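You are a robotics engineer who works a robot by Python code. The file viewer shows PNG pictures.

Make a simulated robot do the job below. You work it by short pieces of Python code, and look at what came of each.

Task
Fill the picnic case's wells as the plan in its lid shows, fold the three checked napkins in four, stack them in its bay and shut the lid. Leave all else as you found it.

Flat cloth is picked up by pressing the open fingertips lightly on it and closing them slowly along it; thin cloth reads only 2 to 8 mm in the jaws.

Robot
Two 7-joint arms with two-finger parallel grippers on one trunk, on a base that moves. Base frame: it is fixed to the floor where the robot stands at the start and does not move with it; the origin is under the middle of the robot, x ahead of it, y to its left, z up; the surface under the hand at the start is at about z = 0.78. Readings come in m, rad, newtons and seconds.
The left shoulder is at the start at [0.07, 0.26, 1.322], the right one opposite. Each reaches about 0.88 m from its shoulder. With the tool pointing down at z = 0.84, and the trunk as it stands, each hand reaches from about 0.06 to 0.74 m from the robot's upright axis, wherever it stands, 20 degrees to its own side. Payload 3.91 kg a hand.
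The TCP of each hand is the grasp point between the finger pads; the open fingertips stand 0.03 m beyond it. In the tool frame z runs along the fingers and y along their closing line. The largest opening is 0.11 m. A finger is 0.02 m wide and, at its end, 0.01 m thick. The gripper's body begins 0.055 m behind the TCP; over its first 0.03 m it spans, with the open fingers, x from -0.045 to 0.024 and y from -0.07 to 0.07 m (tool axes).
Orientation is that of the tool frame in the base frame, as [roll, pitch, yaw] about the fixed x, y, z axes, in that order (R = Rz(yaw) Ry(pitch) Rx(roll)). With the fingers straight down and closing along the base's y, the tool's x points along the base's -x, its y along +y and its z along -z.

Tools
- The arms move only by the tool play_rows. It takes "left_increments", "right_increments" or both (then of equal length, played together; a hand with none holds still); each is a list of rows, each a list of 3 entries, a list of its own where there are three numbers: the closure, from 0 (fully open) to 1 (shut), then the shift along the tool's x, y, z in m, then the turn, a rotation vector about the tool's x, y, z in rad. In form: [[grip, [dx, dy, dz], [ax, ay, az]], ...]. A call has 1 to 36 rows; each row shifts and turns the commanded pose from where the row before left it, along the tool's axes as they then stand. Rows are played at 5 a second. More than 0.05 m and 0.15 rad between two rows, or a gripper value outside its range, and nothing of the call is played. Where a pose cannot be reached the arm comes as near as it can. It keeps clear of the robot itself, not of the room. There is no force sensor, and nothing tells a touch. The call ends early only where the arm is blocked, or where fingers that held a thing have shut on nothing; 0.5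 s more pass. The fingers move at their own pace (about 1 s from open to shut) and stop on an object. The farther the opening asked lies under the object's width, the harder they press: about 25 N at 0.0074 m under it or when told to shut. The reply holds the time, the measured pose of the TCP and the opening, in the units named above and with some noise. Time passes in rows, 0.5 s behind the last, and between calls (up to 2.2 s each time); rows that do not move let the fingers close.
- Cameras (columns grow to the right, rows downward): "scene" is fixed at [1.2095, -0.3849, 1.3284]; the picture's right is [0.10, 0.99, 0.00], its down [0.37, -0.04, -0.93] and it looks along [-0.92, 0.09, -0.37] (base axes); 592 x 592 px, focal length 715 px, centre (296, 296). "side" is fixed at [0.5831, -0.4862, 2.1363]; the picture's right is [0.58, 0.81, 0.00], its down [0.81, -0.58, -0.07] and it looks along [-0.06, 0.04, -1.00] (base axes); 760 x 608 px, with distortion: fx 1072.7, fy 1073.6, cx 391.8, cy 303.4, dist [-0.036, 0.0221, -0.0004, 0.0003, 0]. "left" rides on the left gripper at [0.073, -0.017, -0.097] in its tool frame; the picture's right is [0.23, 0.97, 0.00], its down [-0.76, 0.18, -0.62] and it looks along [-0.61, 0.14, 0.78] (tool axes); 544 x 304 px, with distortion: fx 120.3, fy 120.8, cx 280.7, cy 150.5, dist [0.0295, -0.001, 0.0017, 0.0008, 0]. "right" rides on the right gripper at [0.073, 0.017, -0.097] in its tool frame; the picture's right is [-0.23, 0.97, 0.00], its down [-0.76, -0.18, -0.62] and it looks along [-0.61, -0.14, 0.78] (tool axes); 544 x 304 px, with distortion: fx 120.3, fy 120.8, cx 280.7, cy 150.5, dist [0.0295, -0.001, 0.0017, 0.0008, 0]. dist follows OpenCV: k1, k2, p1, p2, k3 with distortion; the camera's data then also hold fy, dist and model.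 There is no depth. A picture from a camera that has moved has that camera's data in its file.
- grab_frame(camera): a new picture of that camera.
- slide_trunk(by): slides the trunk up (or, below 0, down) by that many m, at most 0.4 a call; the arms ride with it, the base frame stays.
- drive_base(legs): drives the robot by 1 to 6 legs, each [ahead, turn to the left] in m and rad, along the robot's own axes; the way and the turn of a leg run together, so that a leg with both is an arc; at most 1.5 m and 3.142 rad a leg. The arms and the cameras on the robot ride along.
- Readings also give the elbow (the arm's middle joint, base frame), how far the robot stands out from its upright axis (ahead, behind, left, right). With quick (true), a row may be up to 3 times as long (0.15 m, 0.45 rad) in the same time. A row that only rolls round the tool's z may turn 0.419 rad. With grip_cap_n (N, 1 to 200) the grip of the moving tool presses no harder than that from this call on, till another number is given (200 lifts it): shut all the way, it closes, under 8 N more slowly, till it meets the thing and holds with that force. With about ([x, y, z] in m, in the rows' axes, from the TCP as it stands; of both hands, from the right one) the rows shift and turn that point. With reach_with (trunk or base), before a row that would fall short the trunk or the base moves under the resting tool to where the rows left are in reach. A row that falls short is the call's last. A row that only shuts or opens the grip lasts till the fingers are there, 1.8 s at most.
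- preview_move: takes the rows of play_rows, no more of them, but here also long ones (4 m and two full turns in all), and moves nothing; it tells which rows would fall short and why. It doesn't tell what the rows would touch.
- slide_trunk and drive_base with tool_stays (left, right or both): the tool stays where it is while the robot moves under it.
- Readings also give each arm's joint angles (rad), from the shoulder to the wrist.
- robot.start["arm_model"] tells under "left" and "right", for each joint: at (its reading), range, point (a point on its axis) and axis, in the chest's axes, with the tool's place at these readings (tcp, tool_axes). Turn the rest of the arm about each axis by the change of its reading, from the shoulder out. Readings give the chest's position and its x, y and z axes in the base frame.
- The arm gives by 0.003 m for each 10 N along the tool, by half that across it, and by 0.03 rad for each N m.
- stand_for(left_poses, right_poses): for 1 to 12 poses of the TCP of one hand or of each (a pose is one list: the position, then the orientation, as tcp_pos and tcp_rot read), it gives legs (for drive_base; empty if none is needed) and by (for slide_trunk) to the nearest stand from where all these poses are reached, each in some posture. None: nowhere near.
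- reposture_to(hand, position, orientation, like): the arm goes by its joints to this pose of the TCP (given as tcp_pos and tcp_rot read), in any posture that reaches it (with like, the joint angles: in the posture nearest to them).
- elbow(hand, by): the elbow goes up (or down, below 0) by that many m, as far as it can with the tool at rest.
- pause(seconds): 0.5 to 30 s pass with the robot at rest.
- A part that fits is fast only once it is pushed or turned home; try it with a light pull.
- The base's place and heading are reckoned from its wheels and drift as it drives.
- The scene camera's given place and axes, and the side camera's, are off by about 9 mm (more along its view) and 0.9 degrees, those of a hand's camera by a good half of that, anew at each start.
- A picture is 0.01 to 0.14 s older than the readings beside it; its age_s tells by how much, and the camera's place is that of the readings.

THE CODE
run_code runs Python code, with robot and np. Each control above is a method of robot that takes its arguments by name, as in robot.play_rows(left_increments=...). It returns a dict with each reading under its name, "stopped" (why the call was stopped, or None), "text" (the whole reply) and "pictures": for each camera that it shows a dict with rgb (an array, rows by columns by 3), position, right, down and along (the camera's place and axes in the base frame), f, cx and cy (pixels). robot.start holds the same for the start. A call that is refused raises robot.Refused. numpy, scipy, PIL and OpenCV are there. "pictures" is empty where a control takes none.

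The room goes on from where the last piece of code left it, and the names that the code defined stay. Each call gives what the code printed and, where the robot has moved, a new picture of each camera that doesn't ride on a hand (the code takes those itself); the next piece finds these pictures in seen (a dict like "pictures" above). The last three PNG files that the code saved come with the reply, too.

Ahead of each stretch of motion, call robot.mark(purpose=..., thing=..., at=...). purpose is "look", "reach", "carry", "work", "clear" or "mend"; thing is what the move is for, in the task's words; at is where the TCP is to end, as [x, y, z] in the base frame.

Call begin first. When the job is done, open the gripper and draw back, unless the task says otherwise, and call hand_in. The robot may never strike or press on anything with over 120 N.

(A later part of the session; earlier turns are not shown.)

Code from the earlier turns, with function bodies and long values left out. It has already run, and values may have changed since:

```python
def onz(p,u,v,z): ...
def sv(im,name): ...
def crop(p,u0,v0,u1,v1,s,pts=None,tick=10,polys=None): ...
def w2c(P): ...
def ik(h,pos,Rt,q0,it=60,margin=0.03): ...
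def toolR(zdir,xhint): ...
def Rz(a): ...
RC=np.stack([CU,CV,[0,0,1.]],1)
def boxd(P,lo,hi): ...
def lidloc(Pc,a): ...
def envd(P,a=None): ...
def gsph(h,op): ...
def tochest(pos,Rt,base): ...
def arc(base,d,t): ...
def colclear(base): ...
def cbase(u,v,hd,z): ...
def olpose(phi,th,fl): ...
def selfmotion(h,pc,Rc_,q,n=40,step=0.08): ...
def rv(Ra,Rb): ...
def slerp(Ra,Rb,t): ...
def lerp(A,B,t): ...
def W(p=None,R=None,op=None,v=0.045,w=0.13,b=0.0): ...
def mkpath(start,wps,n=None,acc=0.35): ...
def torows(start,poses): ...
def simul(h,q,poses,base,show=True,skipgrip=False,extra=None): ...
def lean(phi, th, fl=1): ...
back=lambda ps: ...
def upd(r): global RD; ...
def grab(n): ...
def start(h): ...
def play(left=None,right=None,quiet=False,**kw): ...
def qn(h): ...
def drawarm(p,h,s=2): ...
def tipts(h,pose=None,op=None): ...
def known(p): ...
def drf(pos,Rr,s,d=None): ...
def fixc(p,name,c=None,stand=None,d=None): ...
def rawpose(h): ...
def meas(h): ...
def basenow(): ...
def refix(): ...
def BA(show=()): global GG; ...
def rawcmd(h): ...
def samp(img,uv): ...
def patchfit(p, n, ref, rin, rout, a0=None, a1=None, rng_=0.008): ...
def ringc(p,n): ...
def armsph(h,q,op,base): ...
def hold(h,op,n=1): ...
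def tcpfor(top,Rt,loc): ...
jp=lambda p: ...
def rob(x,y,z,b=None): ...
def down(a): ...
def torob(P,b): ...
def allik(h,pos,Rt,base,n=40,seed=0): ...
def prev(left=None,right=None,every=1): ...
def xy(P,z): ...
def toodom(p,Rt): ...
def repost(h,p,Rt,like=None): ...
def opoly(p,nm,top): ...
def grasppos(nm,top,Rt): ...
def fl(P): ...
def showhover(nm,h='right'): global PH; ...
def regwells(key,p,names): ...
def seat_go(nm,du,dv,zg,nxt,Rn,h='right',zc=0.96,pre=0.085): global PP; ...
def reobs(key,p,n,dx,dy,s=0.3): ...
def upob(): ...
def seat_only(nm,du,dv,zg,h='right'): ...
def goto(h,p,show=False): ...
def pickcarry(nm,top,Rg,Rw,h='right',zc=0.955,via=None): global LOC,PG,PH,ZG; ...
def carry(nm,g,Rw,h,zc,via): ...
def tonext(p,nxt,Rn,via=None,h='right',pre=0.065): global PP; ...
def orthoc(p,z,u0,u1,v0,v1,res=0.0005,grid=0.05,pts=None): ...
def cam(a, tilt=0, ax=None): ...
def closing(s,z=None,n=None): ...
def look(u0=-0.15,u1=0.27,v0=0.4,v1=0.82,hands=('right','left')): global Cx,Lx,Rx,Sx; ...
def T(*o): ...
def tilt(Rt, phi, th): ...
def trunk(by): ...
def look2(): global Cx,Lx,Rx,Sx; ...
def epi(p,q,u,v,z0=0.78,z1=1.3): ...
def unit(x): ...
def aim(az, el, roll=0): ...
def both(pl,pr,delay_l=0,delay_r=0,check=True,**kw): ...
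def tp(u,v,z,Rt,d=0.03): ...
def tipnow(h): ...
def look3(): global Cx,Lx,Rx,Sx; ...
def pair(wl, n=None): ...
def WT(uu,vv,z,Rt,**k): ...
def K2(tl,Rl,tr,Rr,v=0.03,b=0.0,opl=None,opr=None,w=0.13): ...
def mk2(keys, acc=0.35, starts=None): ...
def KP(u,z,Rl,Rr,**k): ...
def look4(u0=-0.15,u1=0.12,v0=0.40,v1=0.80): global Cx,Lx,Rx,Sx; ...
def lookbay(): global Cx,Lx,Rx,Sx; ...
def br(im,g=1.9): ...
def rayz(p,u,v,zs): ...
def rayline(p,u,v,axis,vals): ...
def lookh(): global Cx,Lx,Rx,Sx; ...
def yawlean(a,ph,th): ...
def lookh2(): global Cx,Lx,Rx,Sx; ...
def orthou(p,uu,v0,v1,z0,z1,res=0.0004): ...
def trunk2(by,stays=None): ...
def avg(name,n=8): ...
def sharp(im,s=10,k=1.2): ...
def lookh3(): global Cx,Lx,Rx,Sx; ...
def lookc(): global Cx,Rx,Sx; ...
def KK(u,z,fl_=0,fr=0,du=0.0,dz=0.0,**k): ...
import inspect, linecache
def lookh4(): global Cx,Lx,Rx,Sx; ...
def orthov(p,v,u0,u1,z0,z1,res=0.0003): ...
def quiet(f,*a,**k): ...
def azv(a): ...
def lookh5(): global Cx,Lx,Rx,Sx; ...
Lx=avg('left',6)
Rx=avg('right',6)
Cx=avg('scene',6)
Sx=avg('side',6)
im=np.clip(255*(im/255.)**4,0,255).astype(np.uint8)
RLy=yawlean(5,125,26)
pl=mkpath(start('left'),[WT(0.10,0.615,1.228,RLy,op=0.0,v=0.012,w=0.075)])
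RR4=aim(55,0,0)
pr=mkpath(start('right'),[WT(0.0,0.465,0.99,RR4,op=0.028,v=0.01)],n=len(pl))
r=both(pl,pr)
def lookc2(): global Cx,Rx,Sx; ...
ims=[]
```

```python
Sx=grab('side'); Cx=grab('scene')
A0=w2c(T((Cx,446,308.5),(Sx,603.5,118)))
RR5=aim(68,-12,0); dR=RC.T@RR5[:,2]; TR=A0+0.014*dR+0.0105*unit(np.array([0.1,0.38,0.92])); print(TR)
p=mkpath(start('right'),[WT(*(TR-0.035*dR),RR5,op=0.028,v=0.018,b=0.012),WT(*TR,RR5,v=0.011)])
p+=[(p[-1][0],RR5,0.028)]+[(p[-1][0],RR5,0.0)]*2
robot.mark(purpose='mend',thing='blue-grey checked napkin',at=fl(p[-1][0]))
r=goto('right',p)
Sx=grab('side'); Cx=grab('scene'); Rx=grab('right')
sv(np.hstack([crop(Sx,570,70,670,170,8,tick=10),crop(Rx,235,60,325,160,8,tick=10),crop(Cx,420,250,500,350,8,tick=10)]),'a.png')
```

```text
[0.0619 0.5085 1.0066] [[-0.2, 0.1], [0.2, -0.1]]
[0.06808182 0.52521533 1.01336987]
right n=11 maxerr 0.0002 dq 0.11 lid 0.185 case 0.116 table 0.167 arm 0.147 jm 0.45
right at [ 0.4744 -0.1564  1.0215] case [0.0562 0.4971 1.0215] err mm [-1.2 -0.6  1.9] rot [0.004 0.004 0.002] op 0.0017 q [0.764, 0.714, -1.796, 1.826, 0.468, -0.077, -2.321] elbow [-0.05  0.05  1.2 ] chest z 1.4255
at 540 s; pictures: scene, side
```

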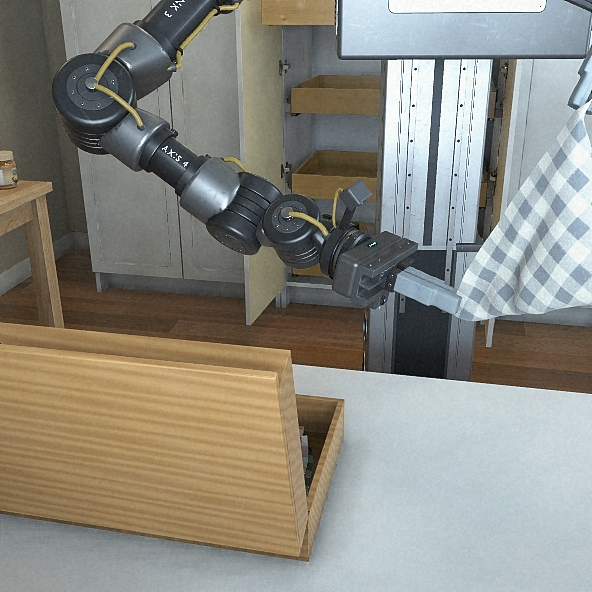

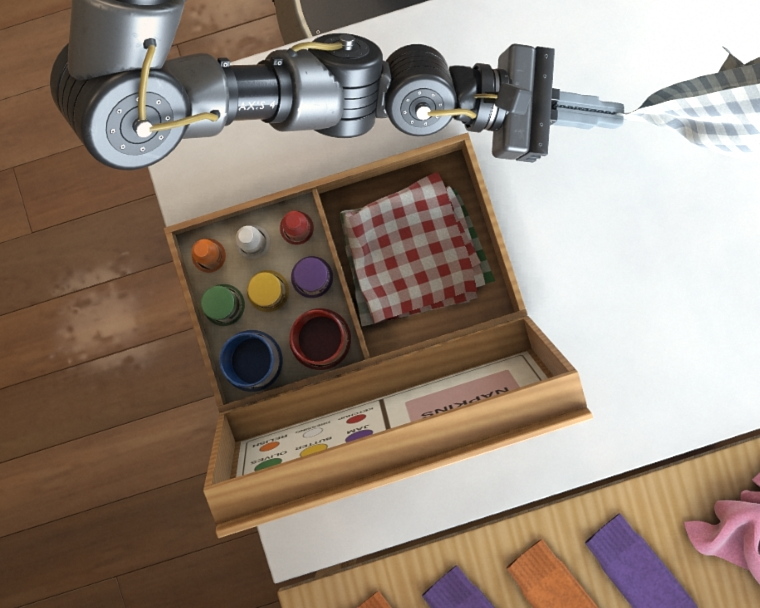

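```python
vl,vr=0.730,0.468
RRs=tilt(cam(90),-90,15)
for th in (26,32,38,44):
    RLs=tilt(cam(-90),90,th)
    k1=[K2((0.11,0.675,1.185),slerp(RLy,RLs,0.55),(0.09,0.50,1.045),slerp(RR5,RRs,0.5),v=0.028,b=0.04,opl=0.0,opr=0.0),K2((0.14,vl-0.002,1.105),RLs,(0.14,vr+0.002,1.105),RRs,v=0.022)]
    k2=[KK(0.105,1.045,-3,-3,v=0.022,b=0.03),KK(0.005,0.990,-8,-8,v=0.022,b=0.03),KK(-0.090,0.945,-10,-10,v=0.02)]
    k3=[KK(-0.072,0.910,-1,-1,v=0.02,b=0.02),KK(-0.012,0.890,0,7,v=0.02,b=0.03),KK(0.026,0.850,0,15,v=0.018,b=0.015),KK(0.038,0.825,2,18,v=0.016,b=0.01),KK(0.046,0.800,5,20,v=0.012)]
    pl,pr=mk2(k1+k2+k3)
    print(th); simul('left',qn('left'),pl,basenow(),show=False); t=prev(left=pl,right=pr,every=2); print(t[:200])
    if 'every' in t: break
pl,pr=mk2(k1)
print(np.round([np.linalg.norm((a[0]+0.03*a[1][:,2])-(b[0]+0.03*b[1][:,2])) for a,b in zip(pl,pr)],3))
if 'every' in t:
    robot.mark(purpose='work',thing='blue-grey checked napkin',at=fl(pl[-1][0]))
    r=both(pl,pr)
    Sx=grab('side'); Cx=grab('scene'); Lx=grab('left'); Rx=grab('right')
    sv(orthou(Cx,0.141,0.40,0.76,0.78,1.14),'a.png'); sv(np.hstack([crop(Lx,205,0,365,190,4,tick=20),crop(Rx,195,0,355,190,4,tick=20)]),'b.png')
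```

```text
26
left n=41 maxerr 0.0002 dq 0.16 lid 0.344 case 0.325 table 0.016 arm 0.162 jm 0.03
every row is in reach
[0.233 0.23  0.226 0.224 0.222 0.222 0.222 0.222 0.222 0.224 0.228 0.236 0.246 0.254 0.258]
left n=15 maxerr 0.0002 dq 0.16 lid 0.344 case 0.428 table 0.322 arm 0.461 jm 0.17
right n=15 maxerr 0.0001 dq 0.14 lid 0.160 case 0.154 table 0.208 arm 0.162 jm 0.48
left at [0.6304 0.0482 1.1334] case [0.1407 0.7401 1.1334] err mm [ 0.4 -1.3  1.4] rot [ 0.002 -0.002 -0.001] op 0.002 q [1.773, 0.41, -2.203, 1.426, -0.66, 0.538, -2.152] elbow [-0.07  0.94  1.48] chest z 1.424
right at [ 0.5426 -0.2155  1.136 ] case [0.1394 0.4621 1.136 ] err mm [-0.7  0.1  2. ] rot [ 0.001  0.    -0.004] op 0.0017 q [1.719, 0.426, -1.941, 1.733, -0.983, 0.105, -1.634] elbow [0.08 0.18 1.47] chest z 1.424
at 544 s; pictures: scene, side, a.png, b.png
```

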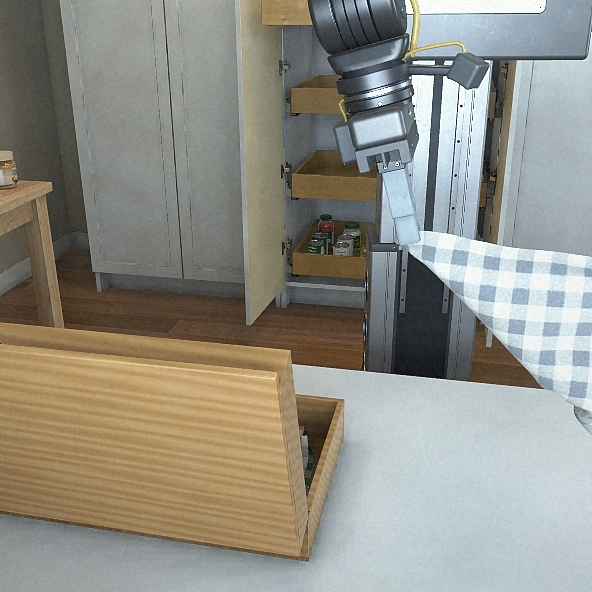

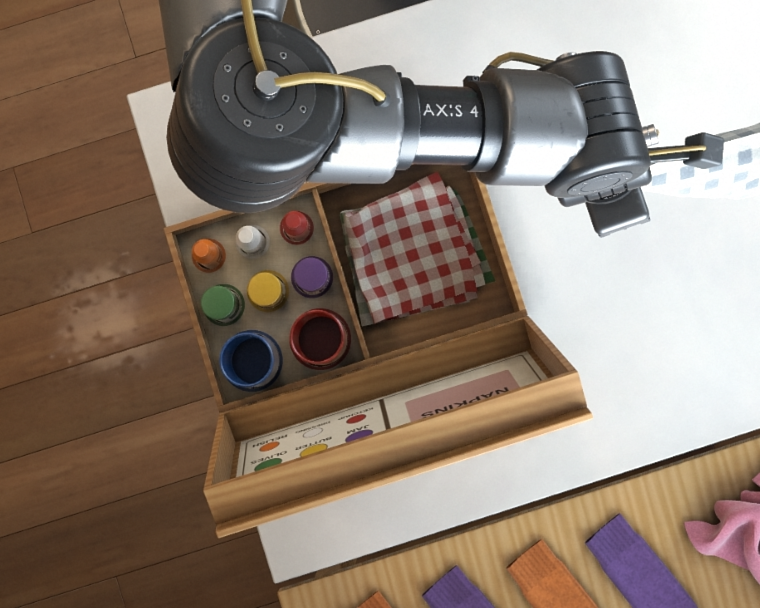

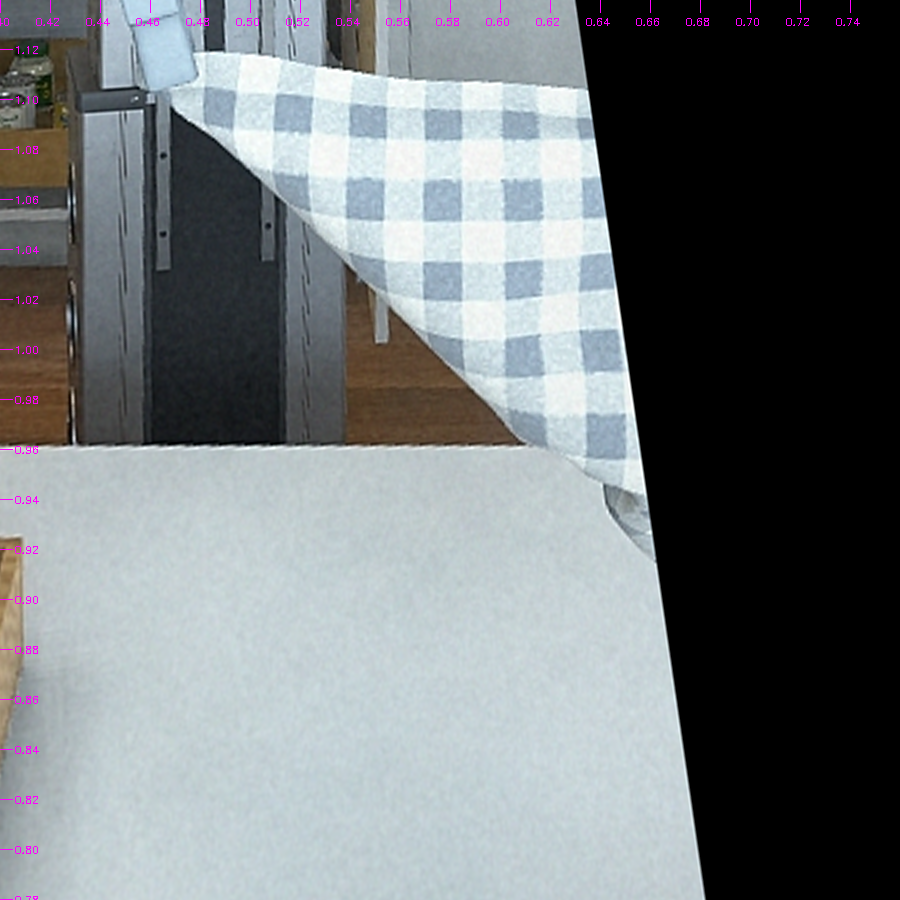

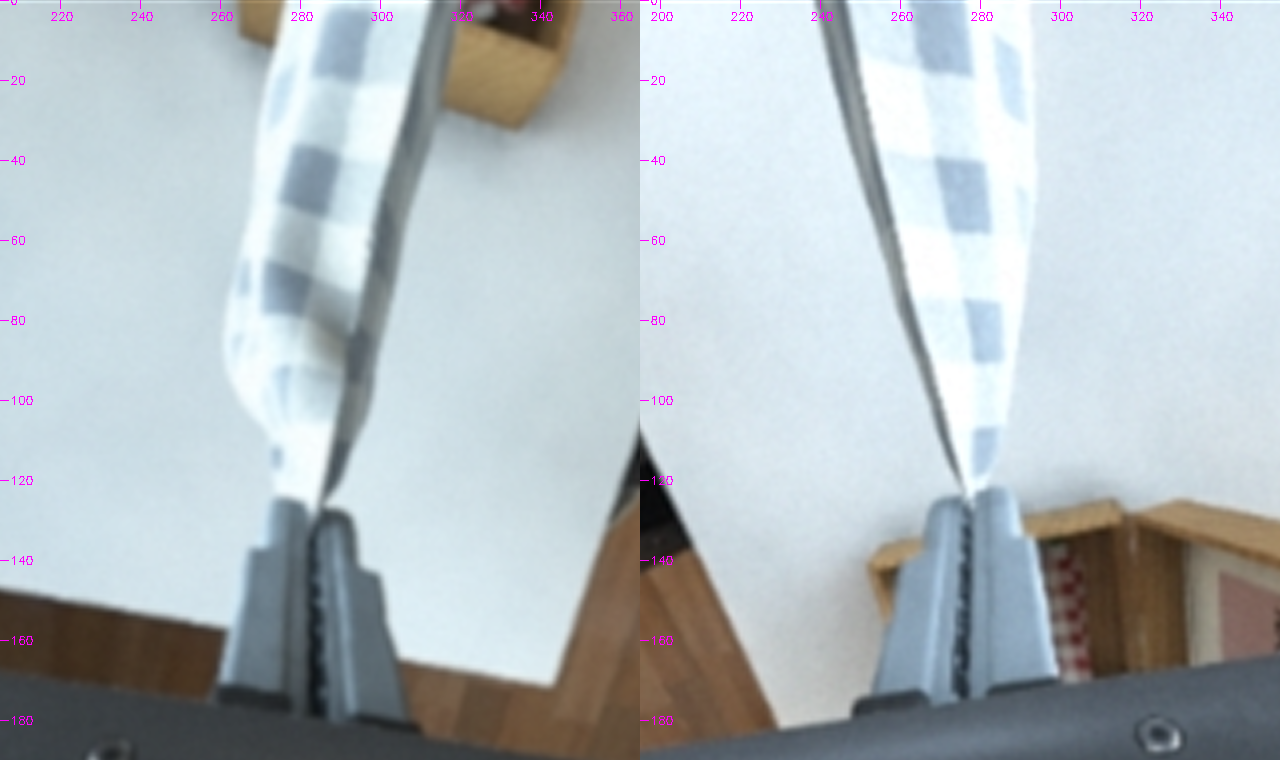

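```python
RL8=aim(-86,-6,0)
for a,ph,th in [(85,90,15),(85,90,5),(85,-100,5),(80,-110,12),(75,-120,20)]:
    RH6=tilt(cam(a),ph,th)
    pl,pr=mk2([K2((0.115,0.70,1.03),slerp(RLs,RL8,0.55),(0.11,0.505,1.17),slerp(RRs,RH6,0.55),v=0.028,b=0.04),K2((0.085,0.645,0.985),RL8,(0.08,0.545,1.22),RH6,v=0.02)])
    t=prev(left=pl,right=pr); print(a,ph,th,t[:150])
    if 'every' in t: break
print(np.round([np.linalg.norm((a[0]+0.03*a[1][:,2])-(b[0]+0.03*b[1][:,2])) for a,b in zip(pl,pr)],3))
if 'every' in t:
    pl+=[pl[-1],(pl[-1][0],RL8,0.014),(pl[-1][0],RL8,0.03)]
    robot.mark(purpose='mend',thing='blue-grey checked napkin',at=fl(pl[-1][0]))
    r=both(pl,pr); upd(robot.pause(seconds=1.5))
def lookc3():
    global Sx,Cx,Lx,Rx
    Sx=grab('side'); Cx=grab('scene'); Lx=grab('left'); Rx=grab('right')
    im=crop(Cx,412,80,592,480,3,tick=20); im=np.clip(255*(im/255.)**1.8,0,255).astype(np.uint8)
    sv(np.hstack([im,crop(Sx,590,0,760,240,5,tick=10)]),'a.png'); sv(crop(Lx,185,0,385,190,6,tick=10),'b.png')
lookc3()
```

```text
85 90 15 every row is in reach
[0.254 0.247 0.239 0.235 0.235 0.235 0.237 0.24  0.246 0.252 0.255]
left n=14 maxerr 0.0001 dq 0.10 lid 0.305 case 0.290 table 0.165 arm 0.160 jm 0.37
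right n=14 maxerr 0.0001 dq 0.07 lid 0.170 case 0.279 table 0.327 arm 0.259 jm 0.03
left at [0.5559 0.0035 0.9889] case [0.0839 0.6744 0.9889] err mm [ 0.8 -0.6  0.8] rot [ 0.008 -0.     0.001] op 0.0302 q [0.932, 0.478, -1.761, 0.998, 0.03, 1.073, -2.281] elbow [-0.15  0.94  1.21] chest z 1.4255
right at [ 0.5135 -0.1112  1.2513] case [0.0793 0.5522 1.2513] err mm [-0.9 -0.3  2.3] rot [ 0.002 -0.003 -0.006] op 0.0017 q [2.096, -0.204, -2.124, 1.475, -1.257, 0.639, -1.33] elbow [0.   0.4  1.59] chest z 1.4255
at 551 s; pictures: scene, side, a.png, b.png
```

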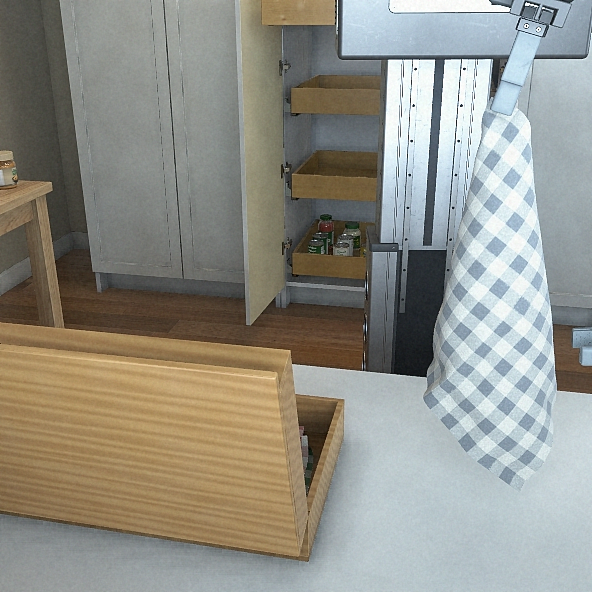

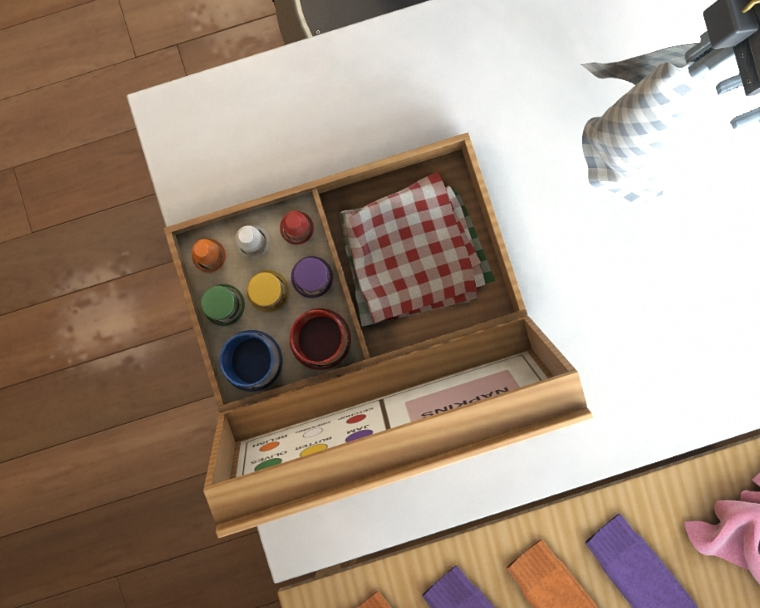

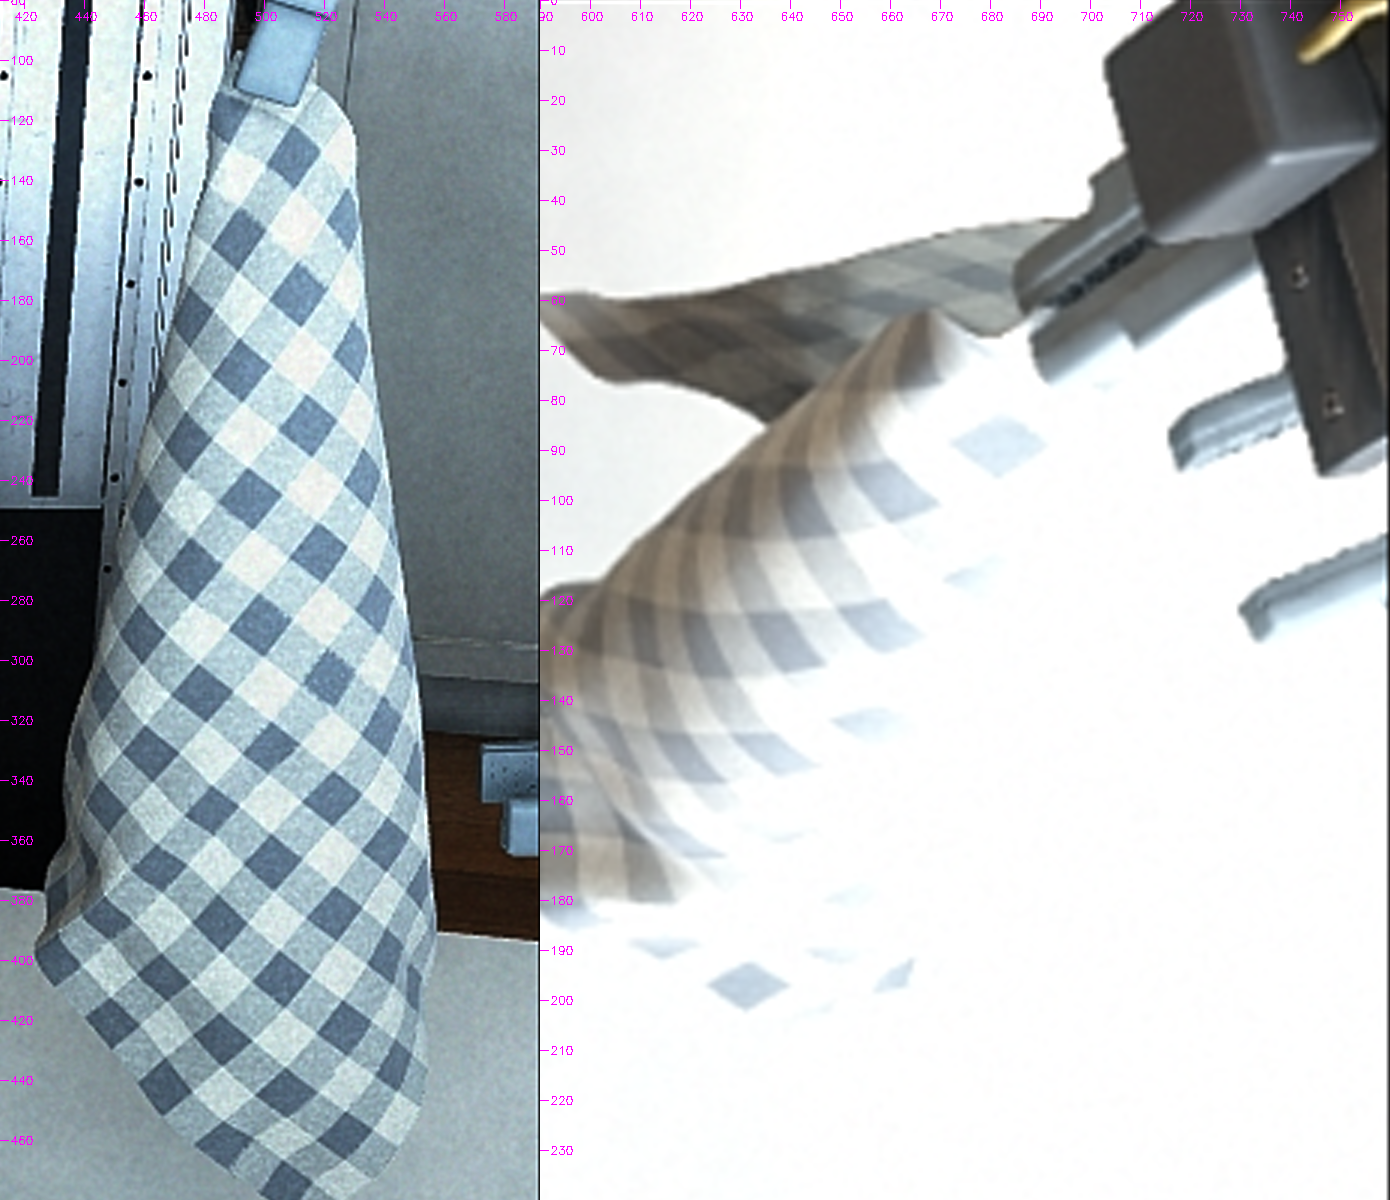

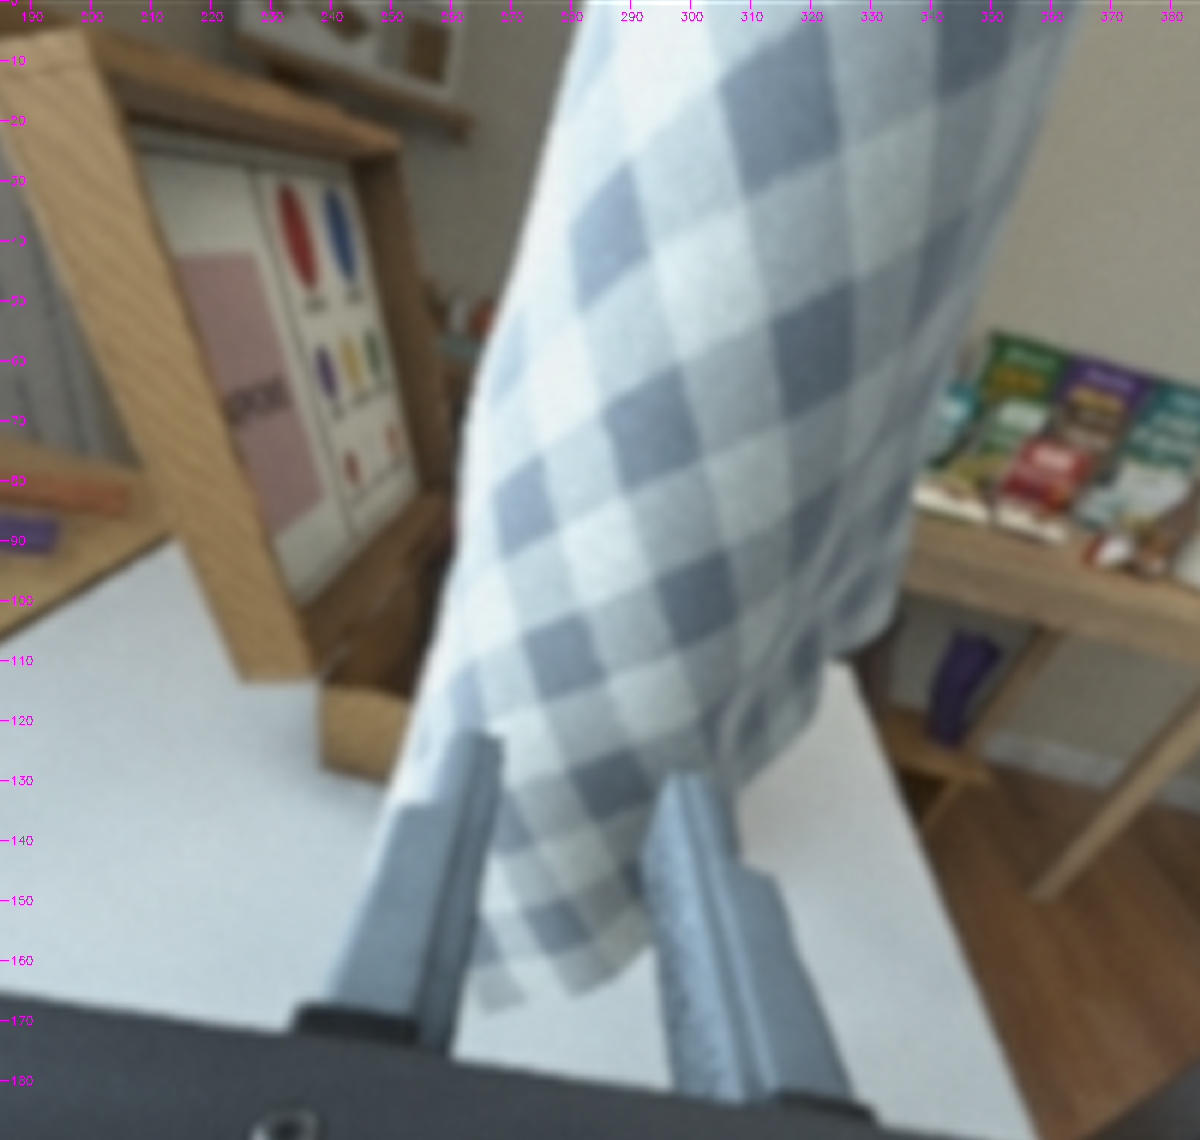

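```python
Sx=grab('side'); Cx=grab('scene'); Lx=grab('left'); Rx=avg('right',3)
sv(crop(Sx,560,20,720,220,6,tick=10),'a.png'); sv(crop(Rx,200,40,360,200,6,tick=10),'b.png')
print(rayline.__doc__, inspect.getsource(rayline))
for z in (0.94,0.96,0.98): print(z,np.round(w2c(onz(Sx,581,64,z)),3))
```

```text
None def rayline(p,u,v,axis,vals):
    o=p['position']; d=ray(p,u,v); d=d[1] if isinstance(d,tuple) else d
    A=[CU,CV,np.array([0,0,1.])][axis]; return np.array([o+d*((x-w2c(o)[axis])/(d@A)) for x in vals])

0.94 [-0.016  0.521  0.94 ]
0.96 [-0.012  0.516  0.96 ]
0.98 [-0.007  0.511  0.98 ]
at 553 s; pictures: a.png, b.png
```

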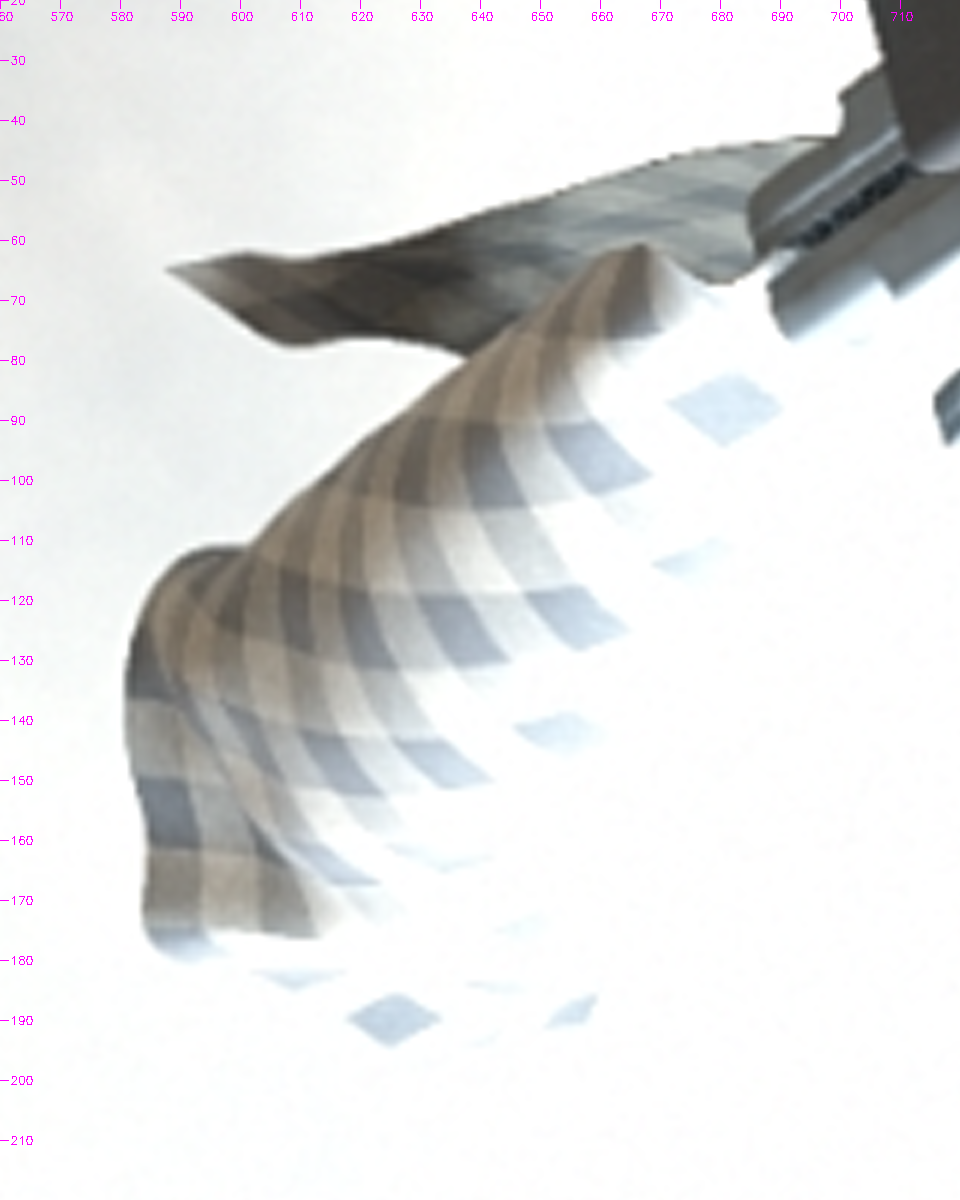

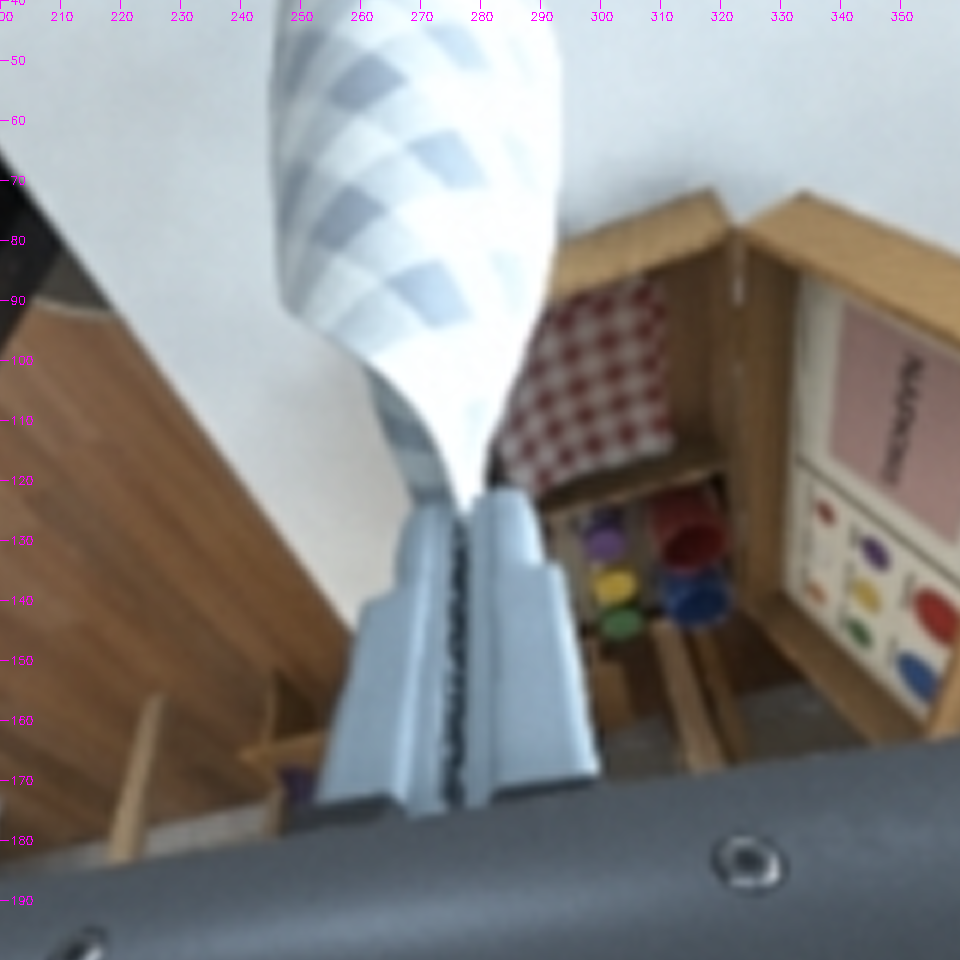

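```python
RL8=aim(-76,-6,0)
for a,ph,th in [(-55,-60,15),(-55,-90,15),(-55,-120,20)]:
    RH7=tilt(cam(a),ph,th)
    pr=mkpath(start('right'),[WT(0.065,0.545,1.22,slerp(RH6,RH7,0.5),op=0.0,v=0.012,w=0.085,b=0.05),WT(0.05,0.545,1.22,RH7,op=0.0,v=0.012,w=0.08)],acc=0.12)
    t=prev(right=pr,every=int(np.ceil(len(pr)/36))); print(len(pr),t[:150])
    if 'every' in t: break
pl=mkpath(start('left'),[WT(0.082,0.69,0.972,RL8,op=0.028,v=0.008)])
if 'every' in t:
    robot.mark(purpose='mend',thing='blue-grey checked napkin',at=fl(pl[-1][0]))
    r=both(pl,pr); upd(robot.pause(seconds=1.5)); lookc3()
```

```text
34 every row is in reach
left n=34 maxerr 0.0001 dq 0.02 lid 0.311 case 0.295 table 0.152 arm 0.153 jm 0.72
right n=34 maxerr 0.0001 dq 0.09 lid 0.302 case 0.406 table 0.438 arm 0.383 jm 0.08
left at [0.5622 0.0483 0.9761] case [0.0759 0.7189 0.9761] err mm [ 1.1 -0.4  1. ] rot [-0.002 -0.002  0.003] op 0.0302 q [0.846, 0.593, -1.681, 1.079, 0.093, 0.974, -2.272] elbow [-0.19  0.98  1.2 ] chest z 1.4248
right at [ 0.4841 -0.1173  1.2509] case [0.0532 0.5373 1.2509] err mm [-0.9 -0.8  1.9] rot [-0.002  0.001 -0.004] op 0.0017 q [1.845, 0.265, -1.677, 1.829, -1.211, 0.325, 1.213] elbow [0.07 0.24 1.52] chest z 1.4248
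at 564 s; pictures: scene, side, a.png, b.png
```

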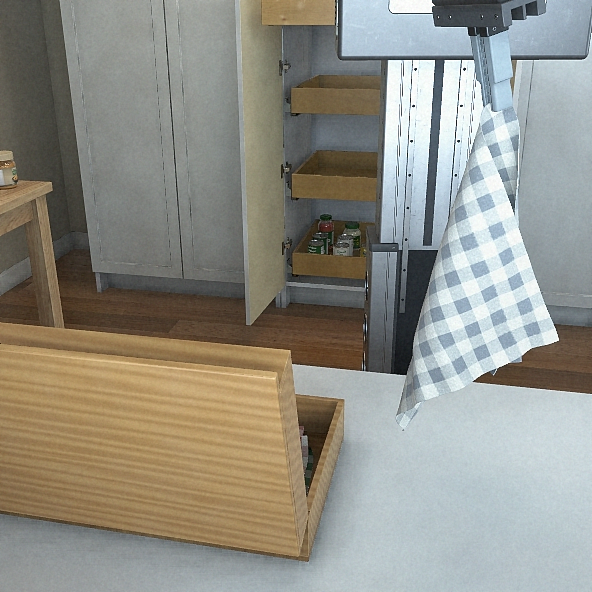

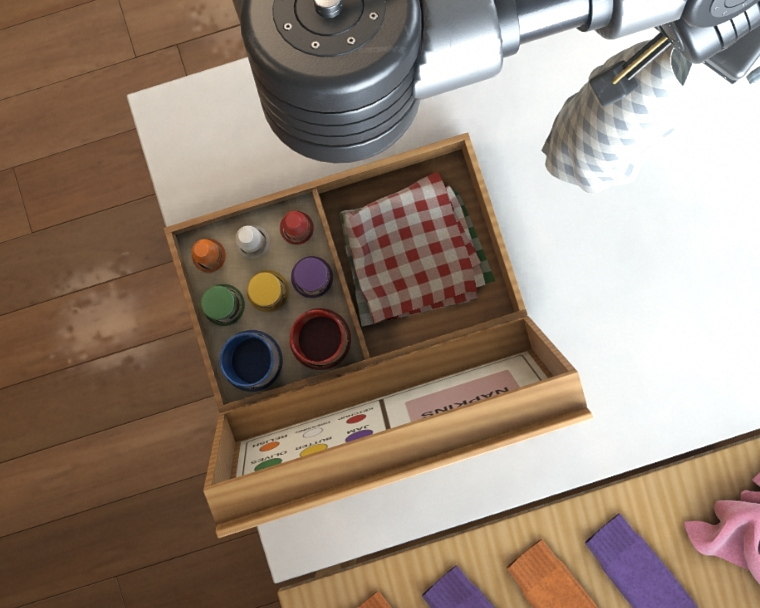

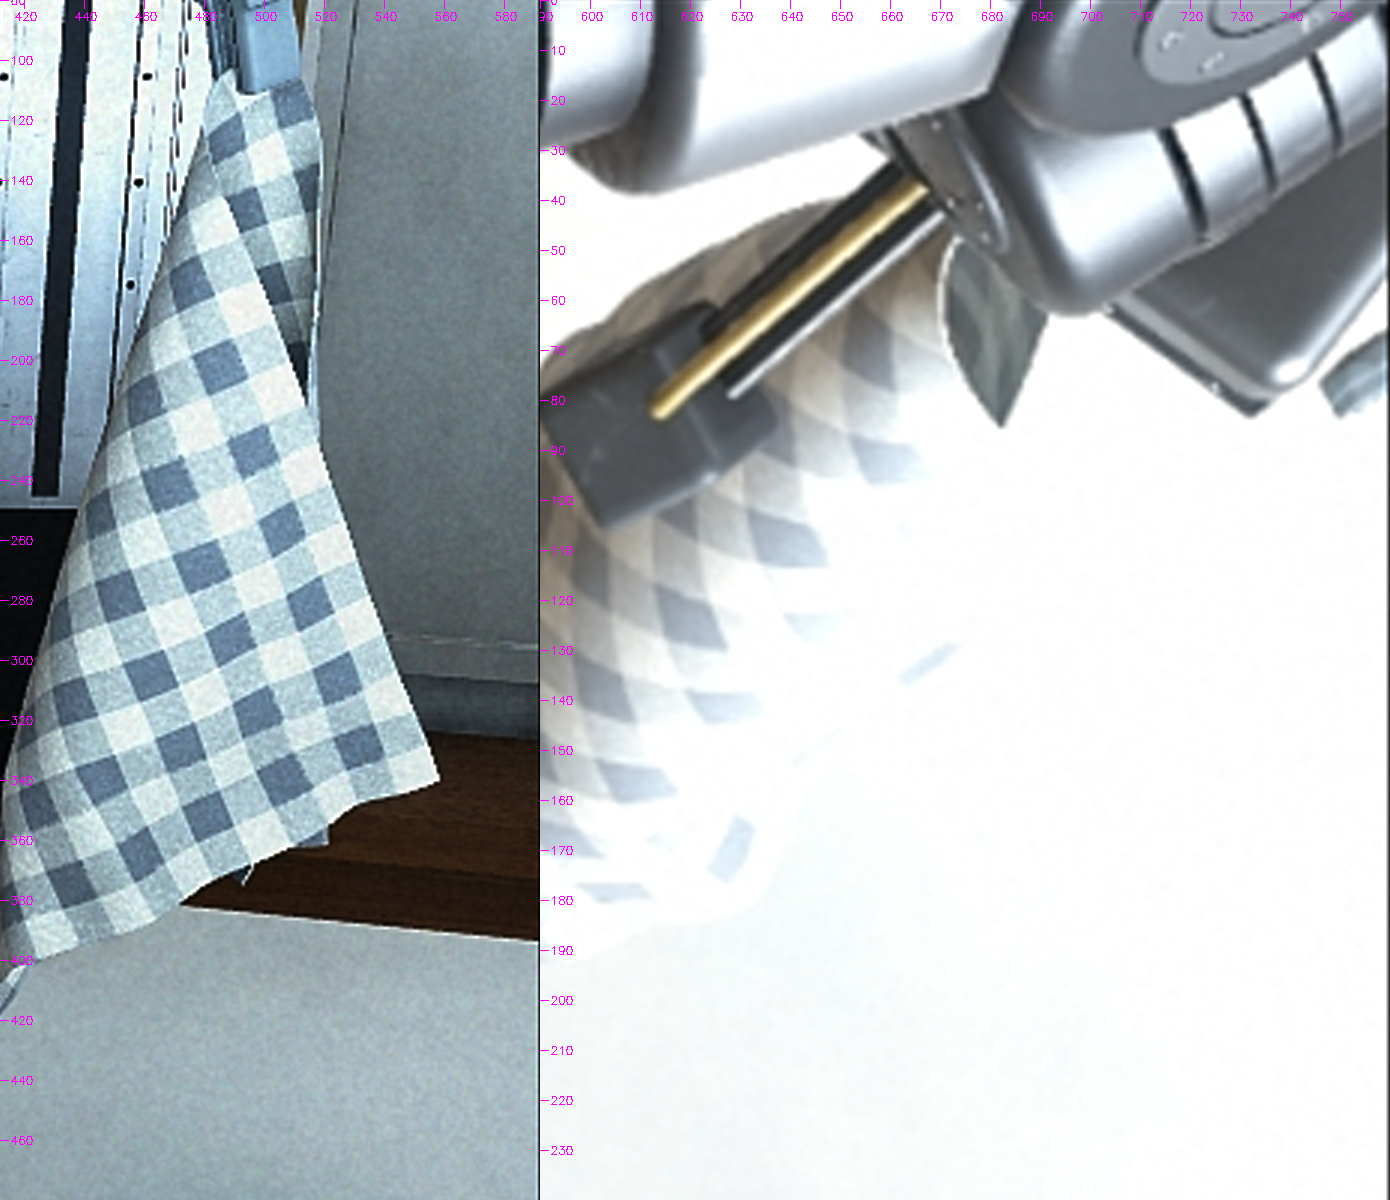

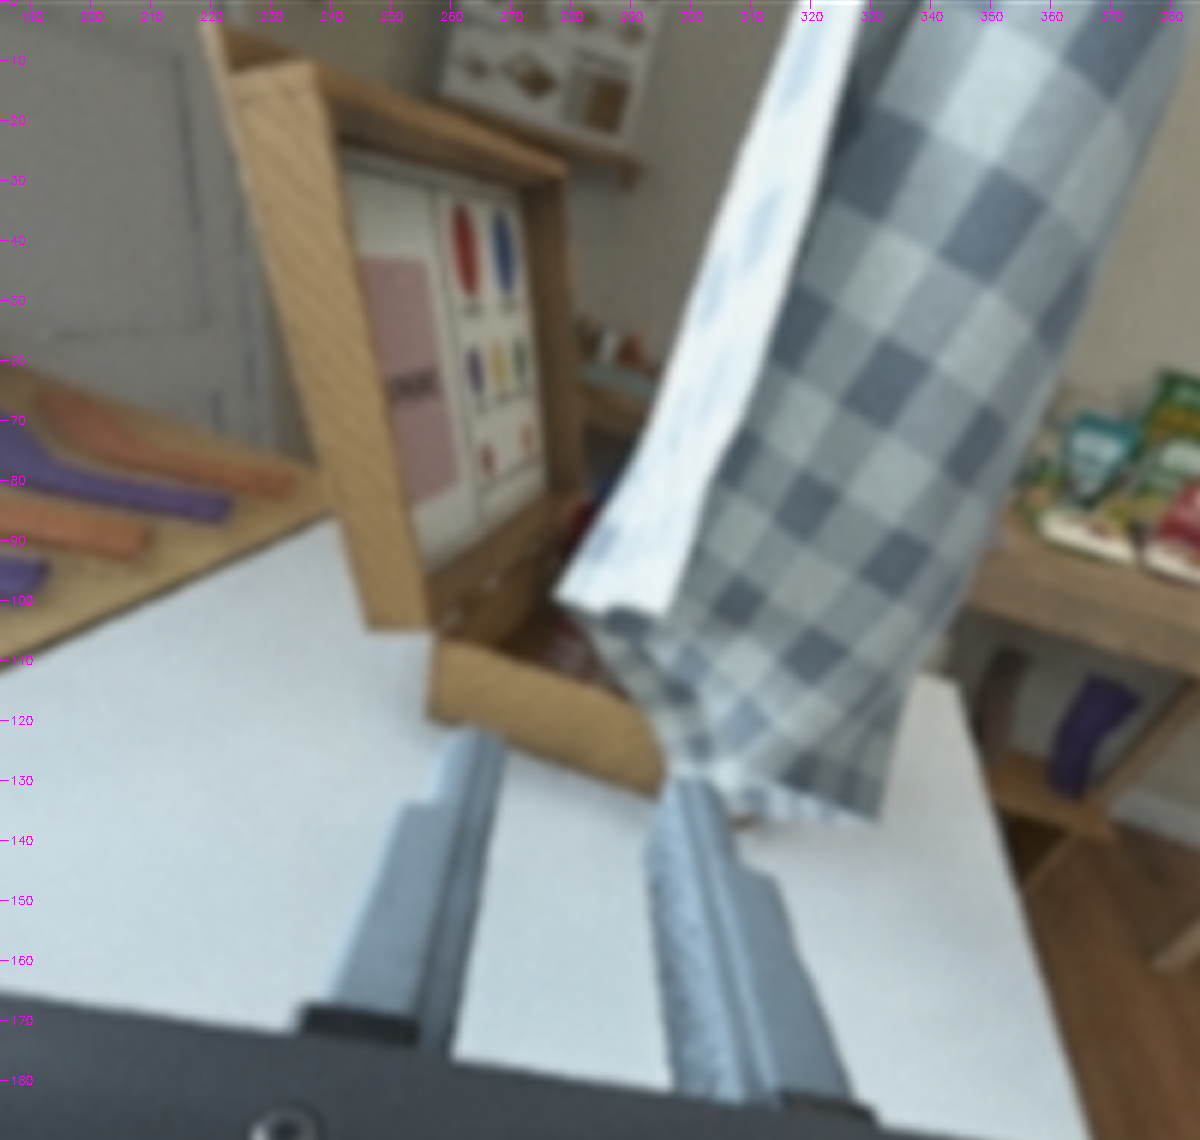

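```python
B0=w2c(T((Cx,558,339.7),(Lx,295.7,102.5)))
D0=w2c(T((Cx,521,361.5),(Lx,331,137)))
B1=w2c(T((Cx,540,290),(Lx,304,77)))
B2=w2c(T((Cx,531,347.5),(Lx,284,100.5)))
ims=[]
for i in range(3):
    L_=grab('left'); C_=grab('scene')
    ims.append(np.vstack([crop(L_,265,65,335,140,7,tick=10),crop(C_,505,310,575,375,7,tick=10)]))
sv(np.hstack(ims),'a.png')
```

```text
[0.0813 0.6272 0.9891] [[0.1, 0.4], [0.2, -0.3]]
[0.0039 0.5986 0.9299] [[-1.9, -7.0], [-3.8, 3.0]]
[0.0774 0.6057 1.0295] [[1.5, 12.0], [6.7, -9.0]]
[0.1004 0.6009 0.9812] [[1.8, 5.1], [2.3, -2.6]]
at 564 s; pictures: a.png
```

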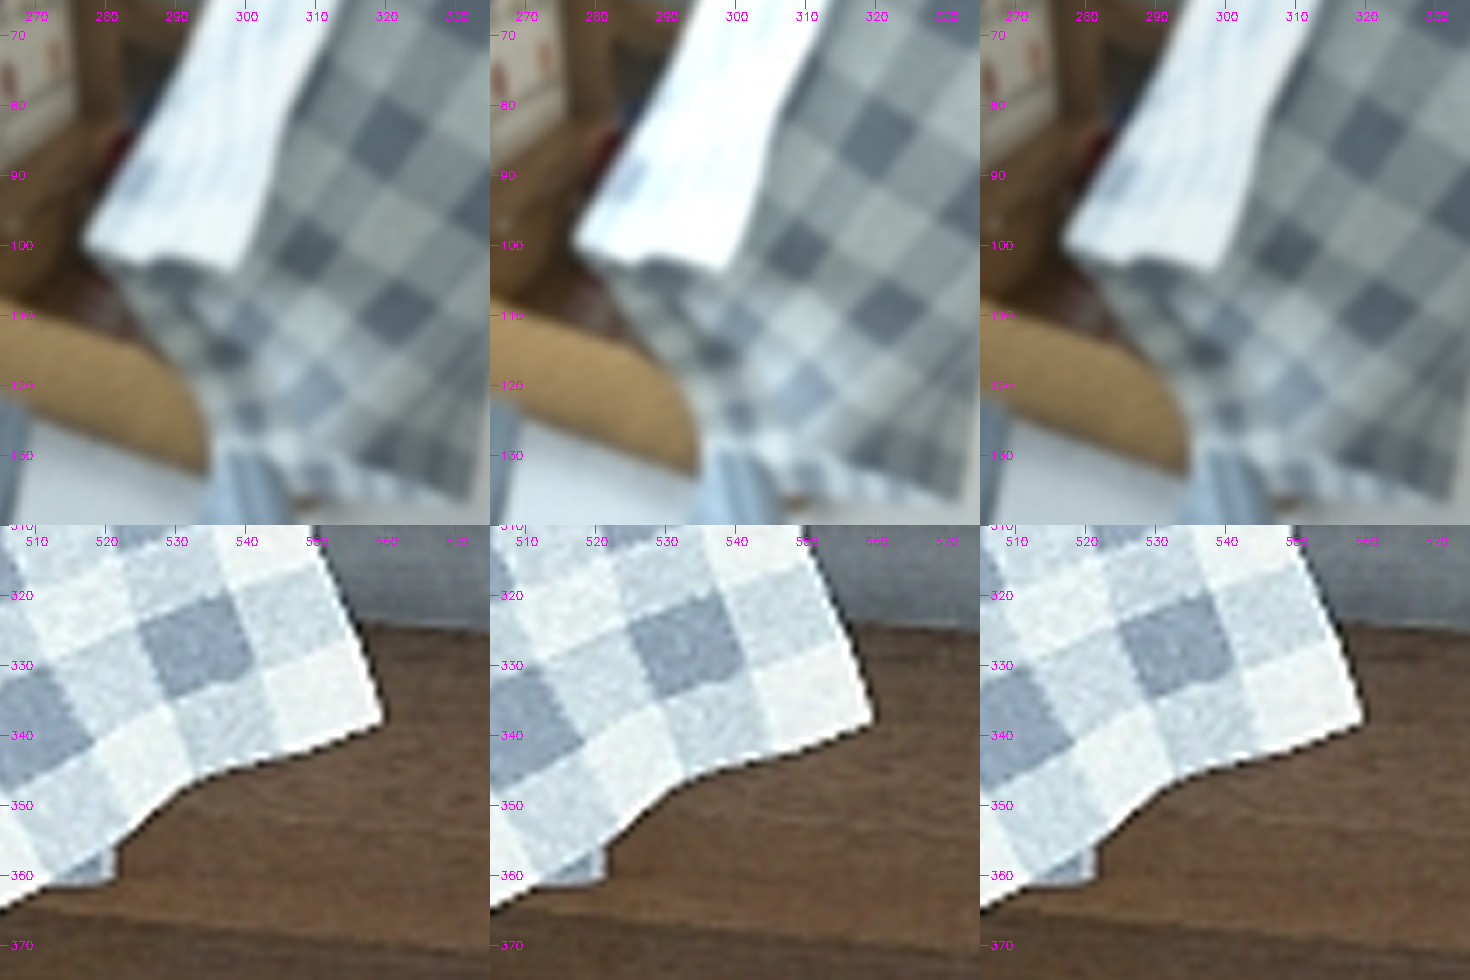

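```python
B0=w2c(T((Cx,559.5,338.5),(Lx,298.7,103.5)))
RL8=aim(-70,-3,0); dL=RC.T@RL8[:,2]; TL=B0+0.017*dL+0.011*unit(np.array([0.02,-0.37,0.92])); print(TL)
pl=mkpath(start('left'),[WT(*(TL-0.04*dL),RL8,op=0.028,v=0.018,b=0.012),WT(*TL,RL8,v=0.011)])
pl+=[(pl[-1][0],RL8,0.028)]+[(pl[-1][0],RL8,0.0)]*2
robot.mark(purpose='mend',thing='blue-grey checked napkin',at=fl(pl[-1][0]))
r=goto('left',pl)
Cx=grab('scene'); Lx=grab('left')
sv(np.hstack([crop(Cx,492,280,592,380,8,tick=10),crop(Lx,235,60,335,160,8,tick=10)]),'c.png')
if meas('left')[2]>0.0012:
    k1=[K2((0.11,0.675,1.035),slerp(RL8,RLs,0.5),(0.09,0.51,1.175),slerp(RH7,RRs,0.55),v=0.028,b=0.04,opl=0.0,opr=0.0),K2((0.14,vl-0.002,1.105),RLs,(0.14,vr+0.002,1.105),RRs,v=0.018)]
    pl,pr=mk2(k1)
    print(np.round([np.linalg.norm((a[0]+0.03*a[1][:,2])-(b[0]+0.03*b[1][:,2])) for a,b in zip(pl,pr)],3))
    print(np.round([np.degrees(np.arctan2(*(RC.T@b[1][:,0])[1::-1])) for b in pr]))
    robot.mark(purpose='work',thing='blue-grey checked napkin',at=fl(pl[-1][0]))
    r=both(pl,pr)
    Sx=grab('side'); Cx=grab('scene'); Lx=grab('left'); Rx=grab('right')
    sv(orthou(Cx,0.141,0.40,0.76,0.78,1.14),'a.png'); sv(np.hstack([crop(Lx,205,0,365,190,4,tick=20),crop(Rx,195,0,355,190,4,tick=20)]),'b.png')
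```

```text
[0.0769 0.629  0.9892] [[-0.0, -0.1], [-0.1, 0.1]]
[0.08288959 0.60890608 0.9985358 ]
left n=10 maxerr 0.0001 dq 0.09 lid 0.285 case 0.262 table 0.158 arm 0.154 jm 0.73
left at [ 0.5342 -0.0288  1.0009] case [0.0733 0.6369 1.0009] err mm [ 0.6 -0.3  0.8] rot [0.002 0.002 0.002] op 0.0017 q [0.785, 0.569, -1.62, 1.325, 0.152, 0.661, -2.274] elbow [-0.19  0.97  1.19] chest z 1.4248
[0.231 0.228 0.225 0.221 0.218 0.216 0.215 0.214 0.214 0.214 0.215 0.216 0.216 0.216 0.218 0.221 0.226 0.233 0.241 0.249 0.255 0.258]
[-52. -47. -40. -33. -25. -18. -11.  -3.   4.  11.  18.  25.  32.  39.  47.  54.  61.  69.  76.  83.  88.  90.]
left n=22 maxerr 0.0001 dq 0.06 lid 0.290 case 0.269 table 0.177 arm 0.167 jm 0.51
right n=22 maxerr 0.0002 dq 0.15 lid 0.164 case 0.274 table 0.323 arm 0.252 jm 0.26
left at [0.6305 0.0489 1.1335] case [0.1406 0.7408 1.1335] err mm [ 0.5 -0.6  1.5] rot [ 0.005  0.    -0.003] op 0.0017 q [1.7, 0.443, -2.039, 1.4, -0.822, 0.487, -2.243] elbow [-0.07  0.95  1.46] chest z 1.4251
right at [ 0.5426 -0.216   1.1359] case [0.1395 0.4616 1.1359] err mm [-0.7 -0.4  1.9] rot [ 0.002  0.    -0.   ] op 0.0017 q [1.826, 0.379, -2.142, 1.752, -0.799, 0.157, -1.566] elbow [0.07 0.19 1.5 ] chest z 1.4251
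at 572 s; pictures: scene, side, c.png, a.png, b.png
```

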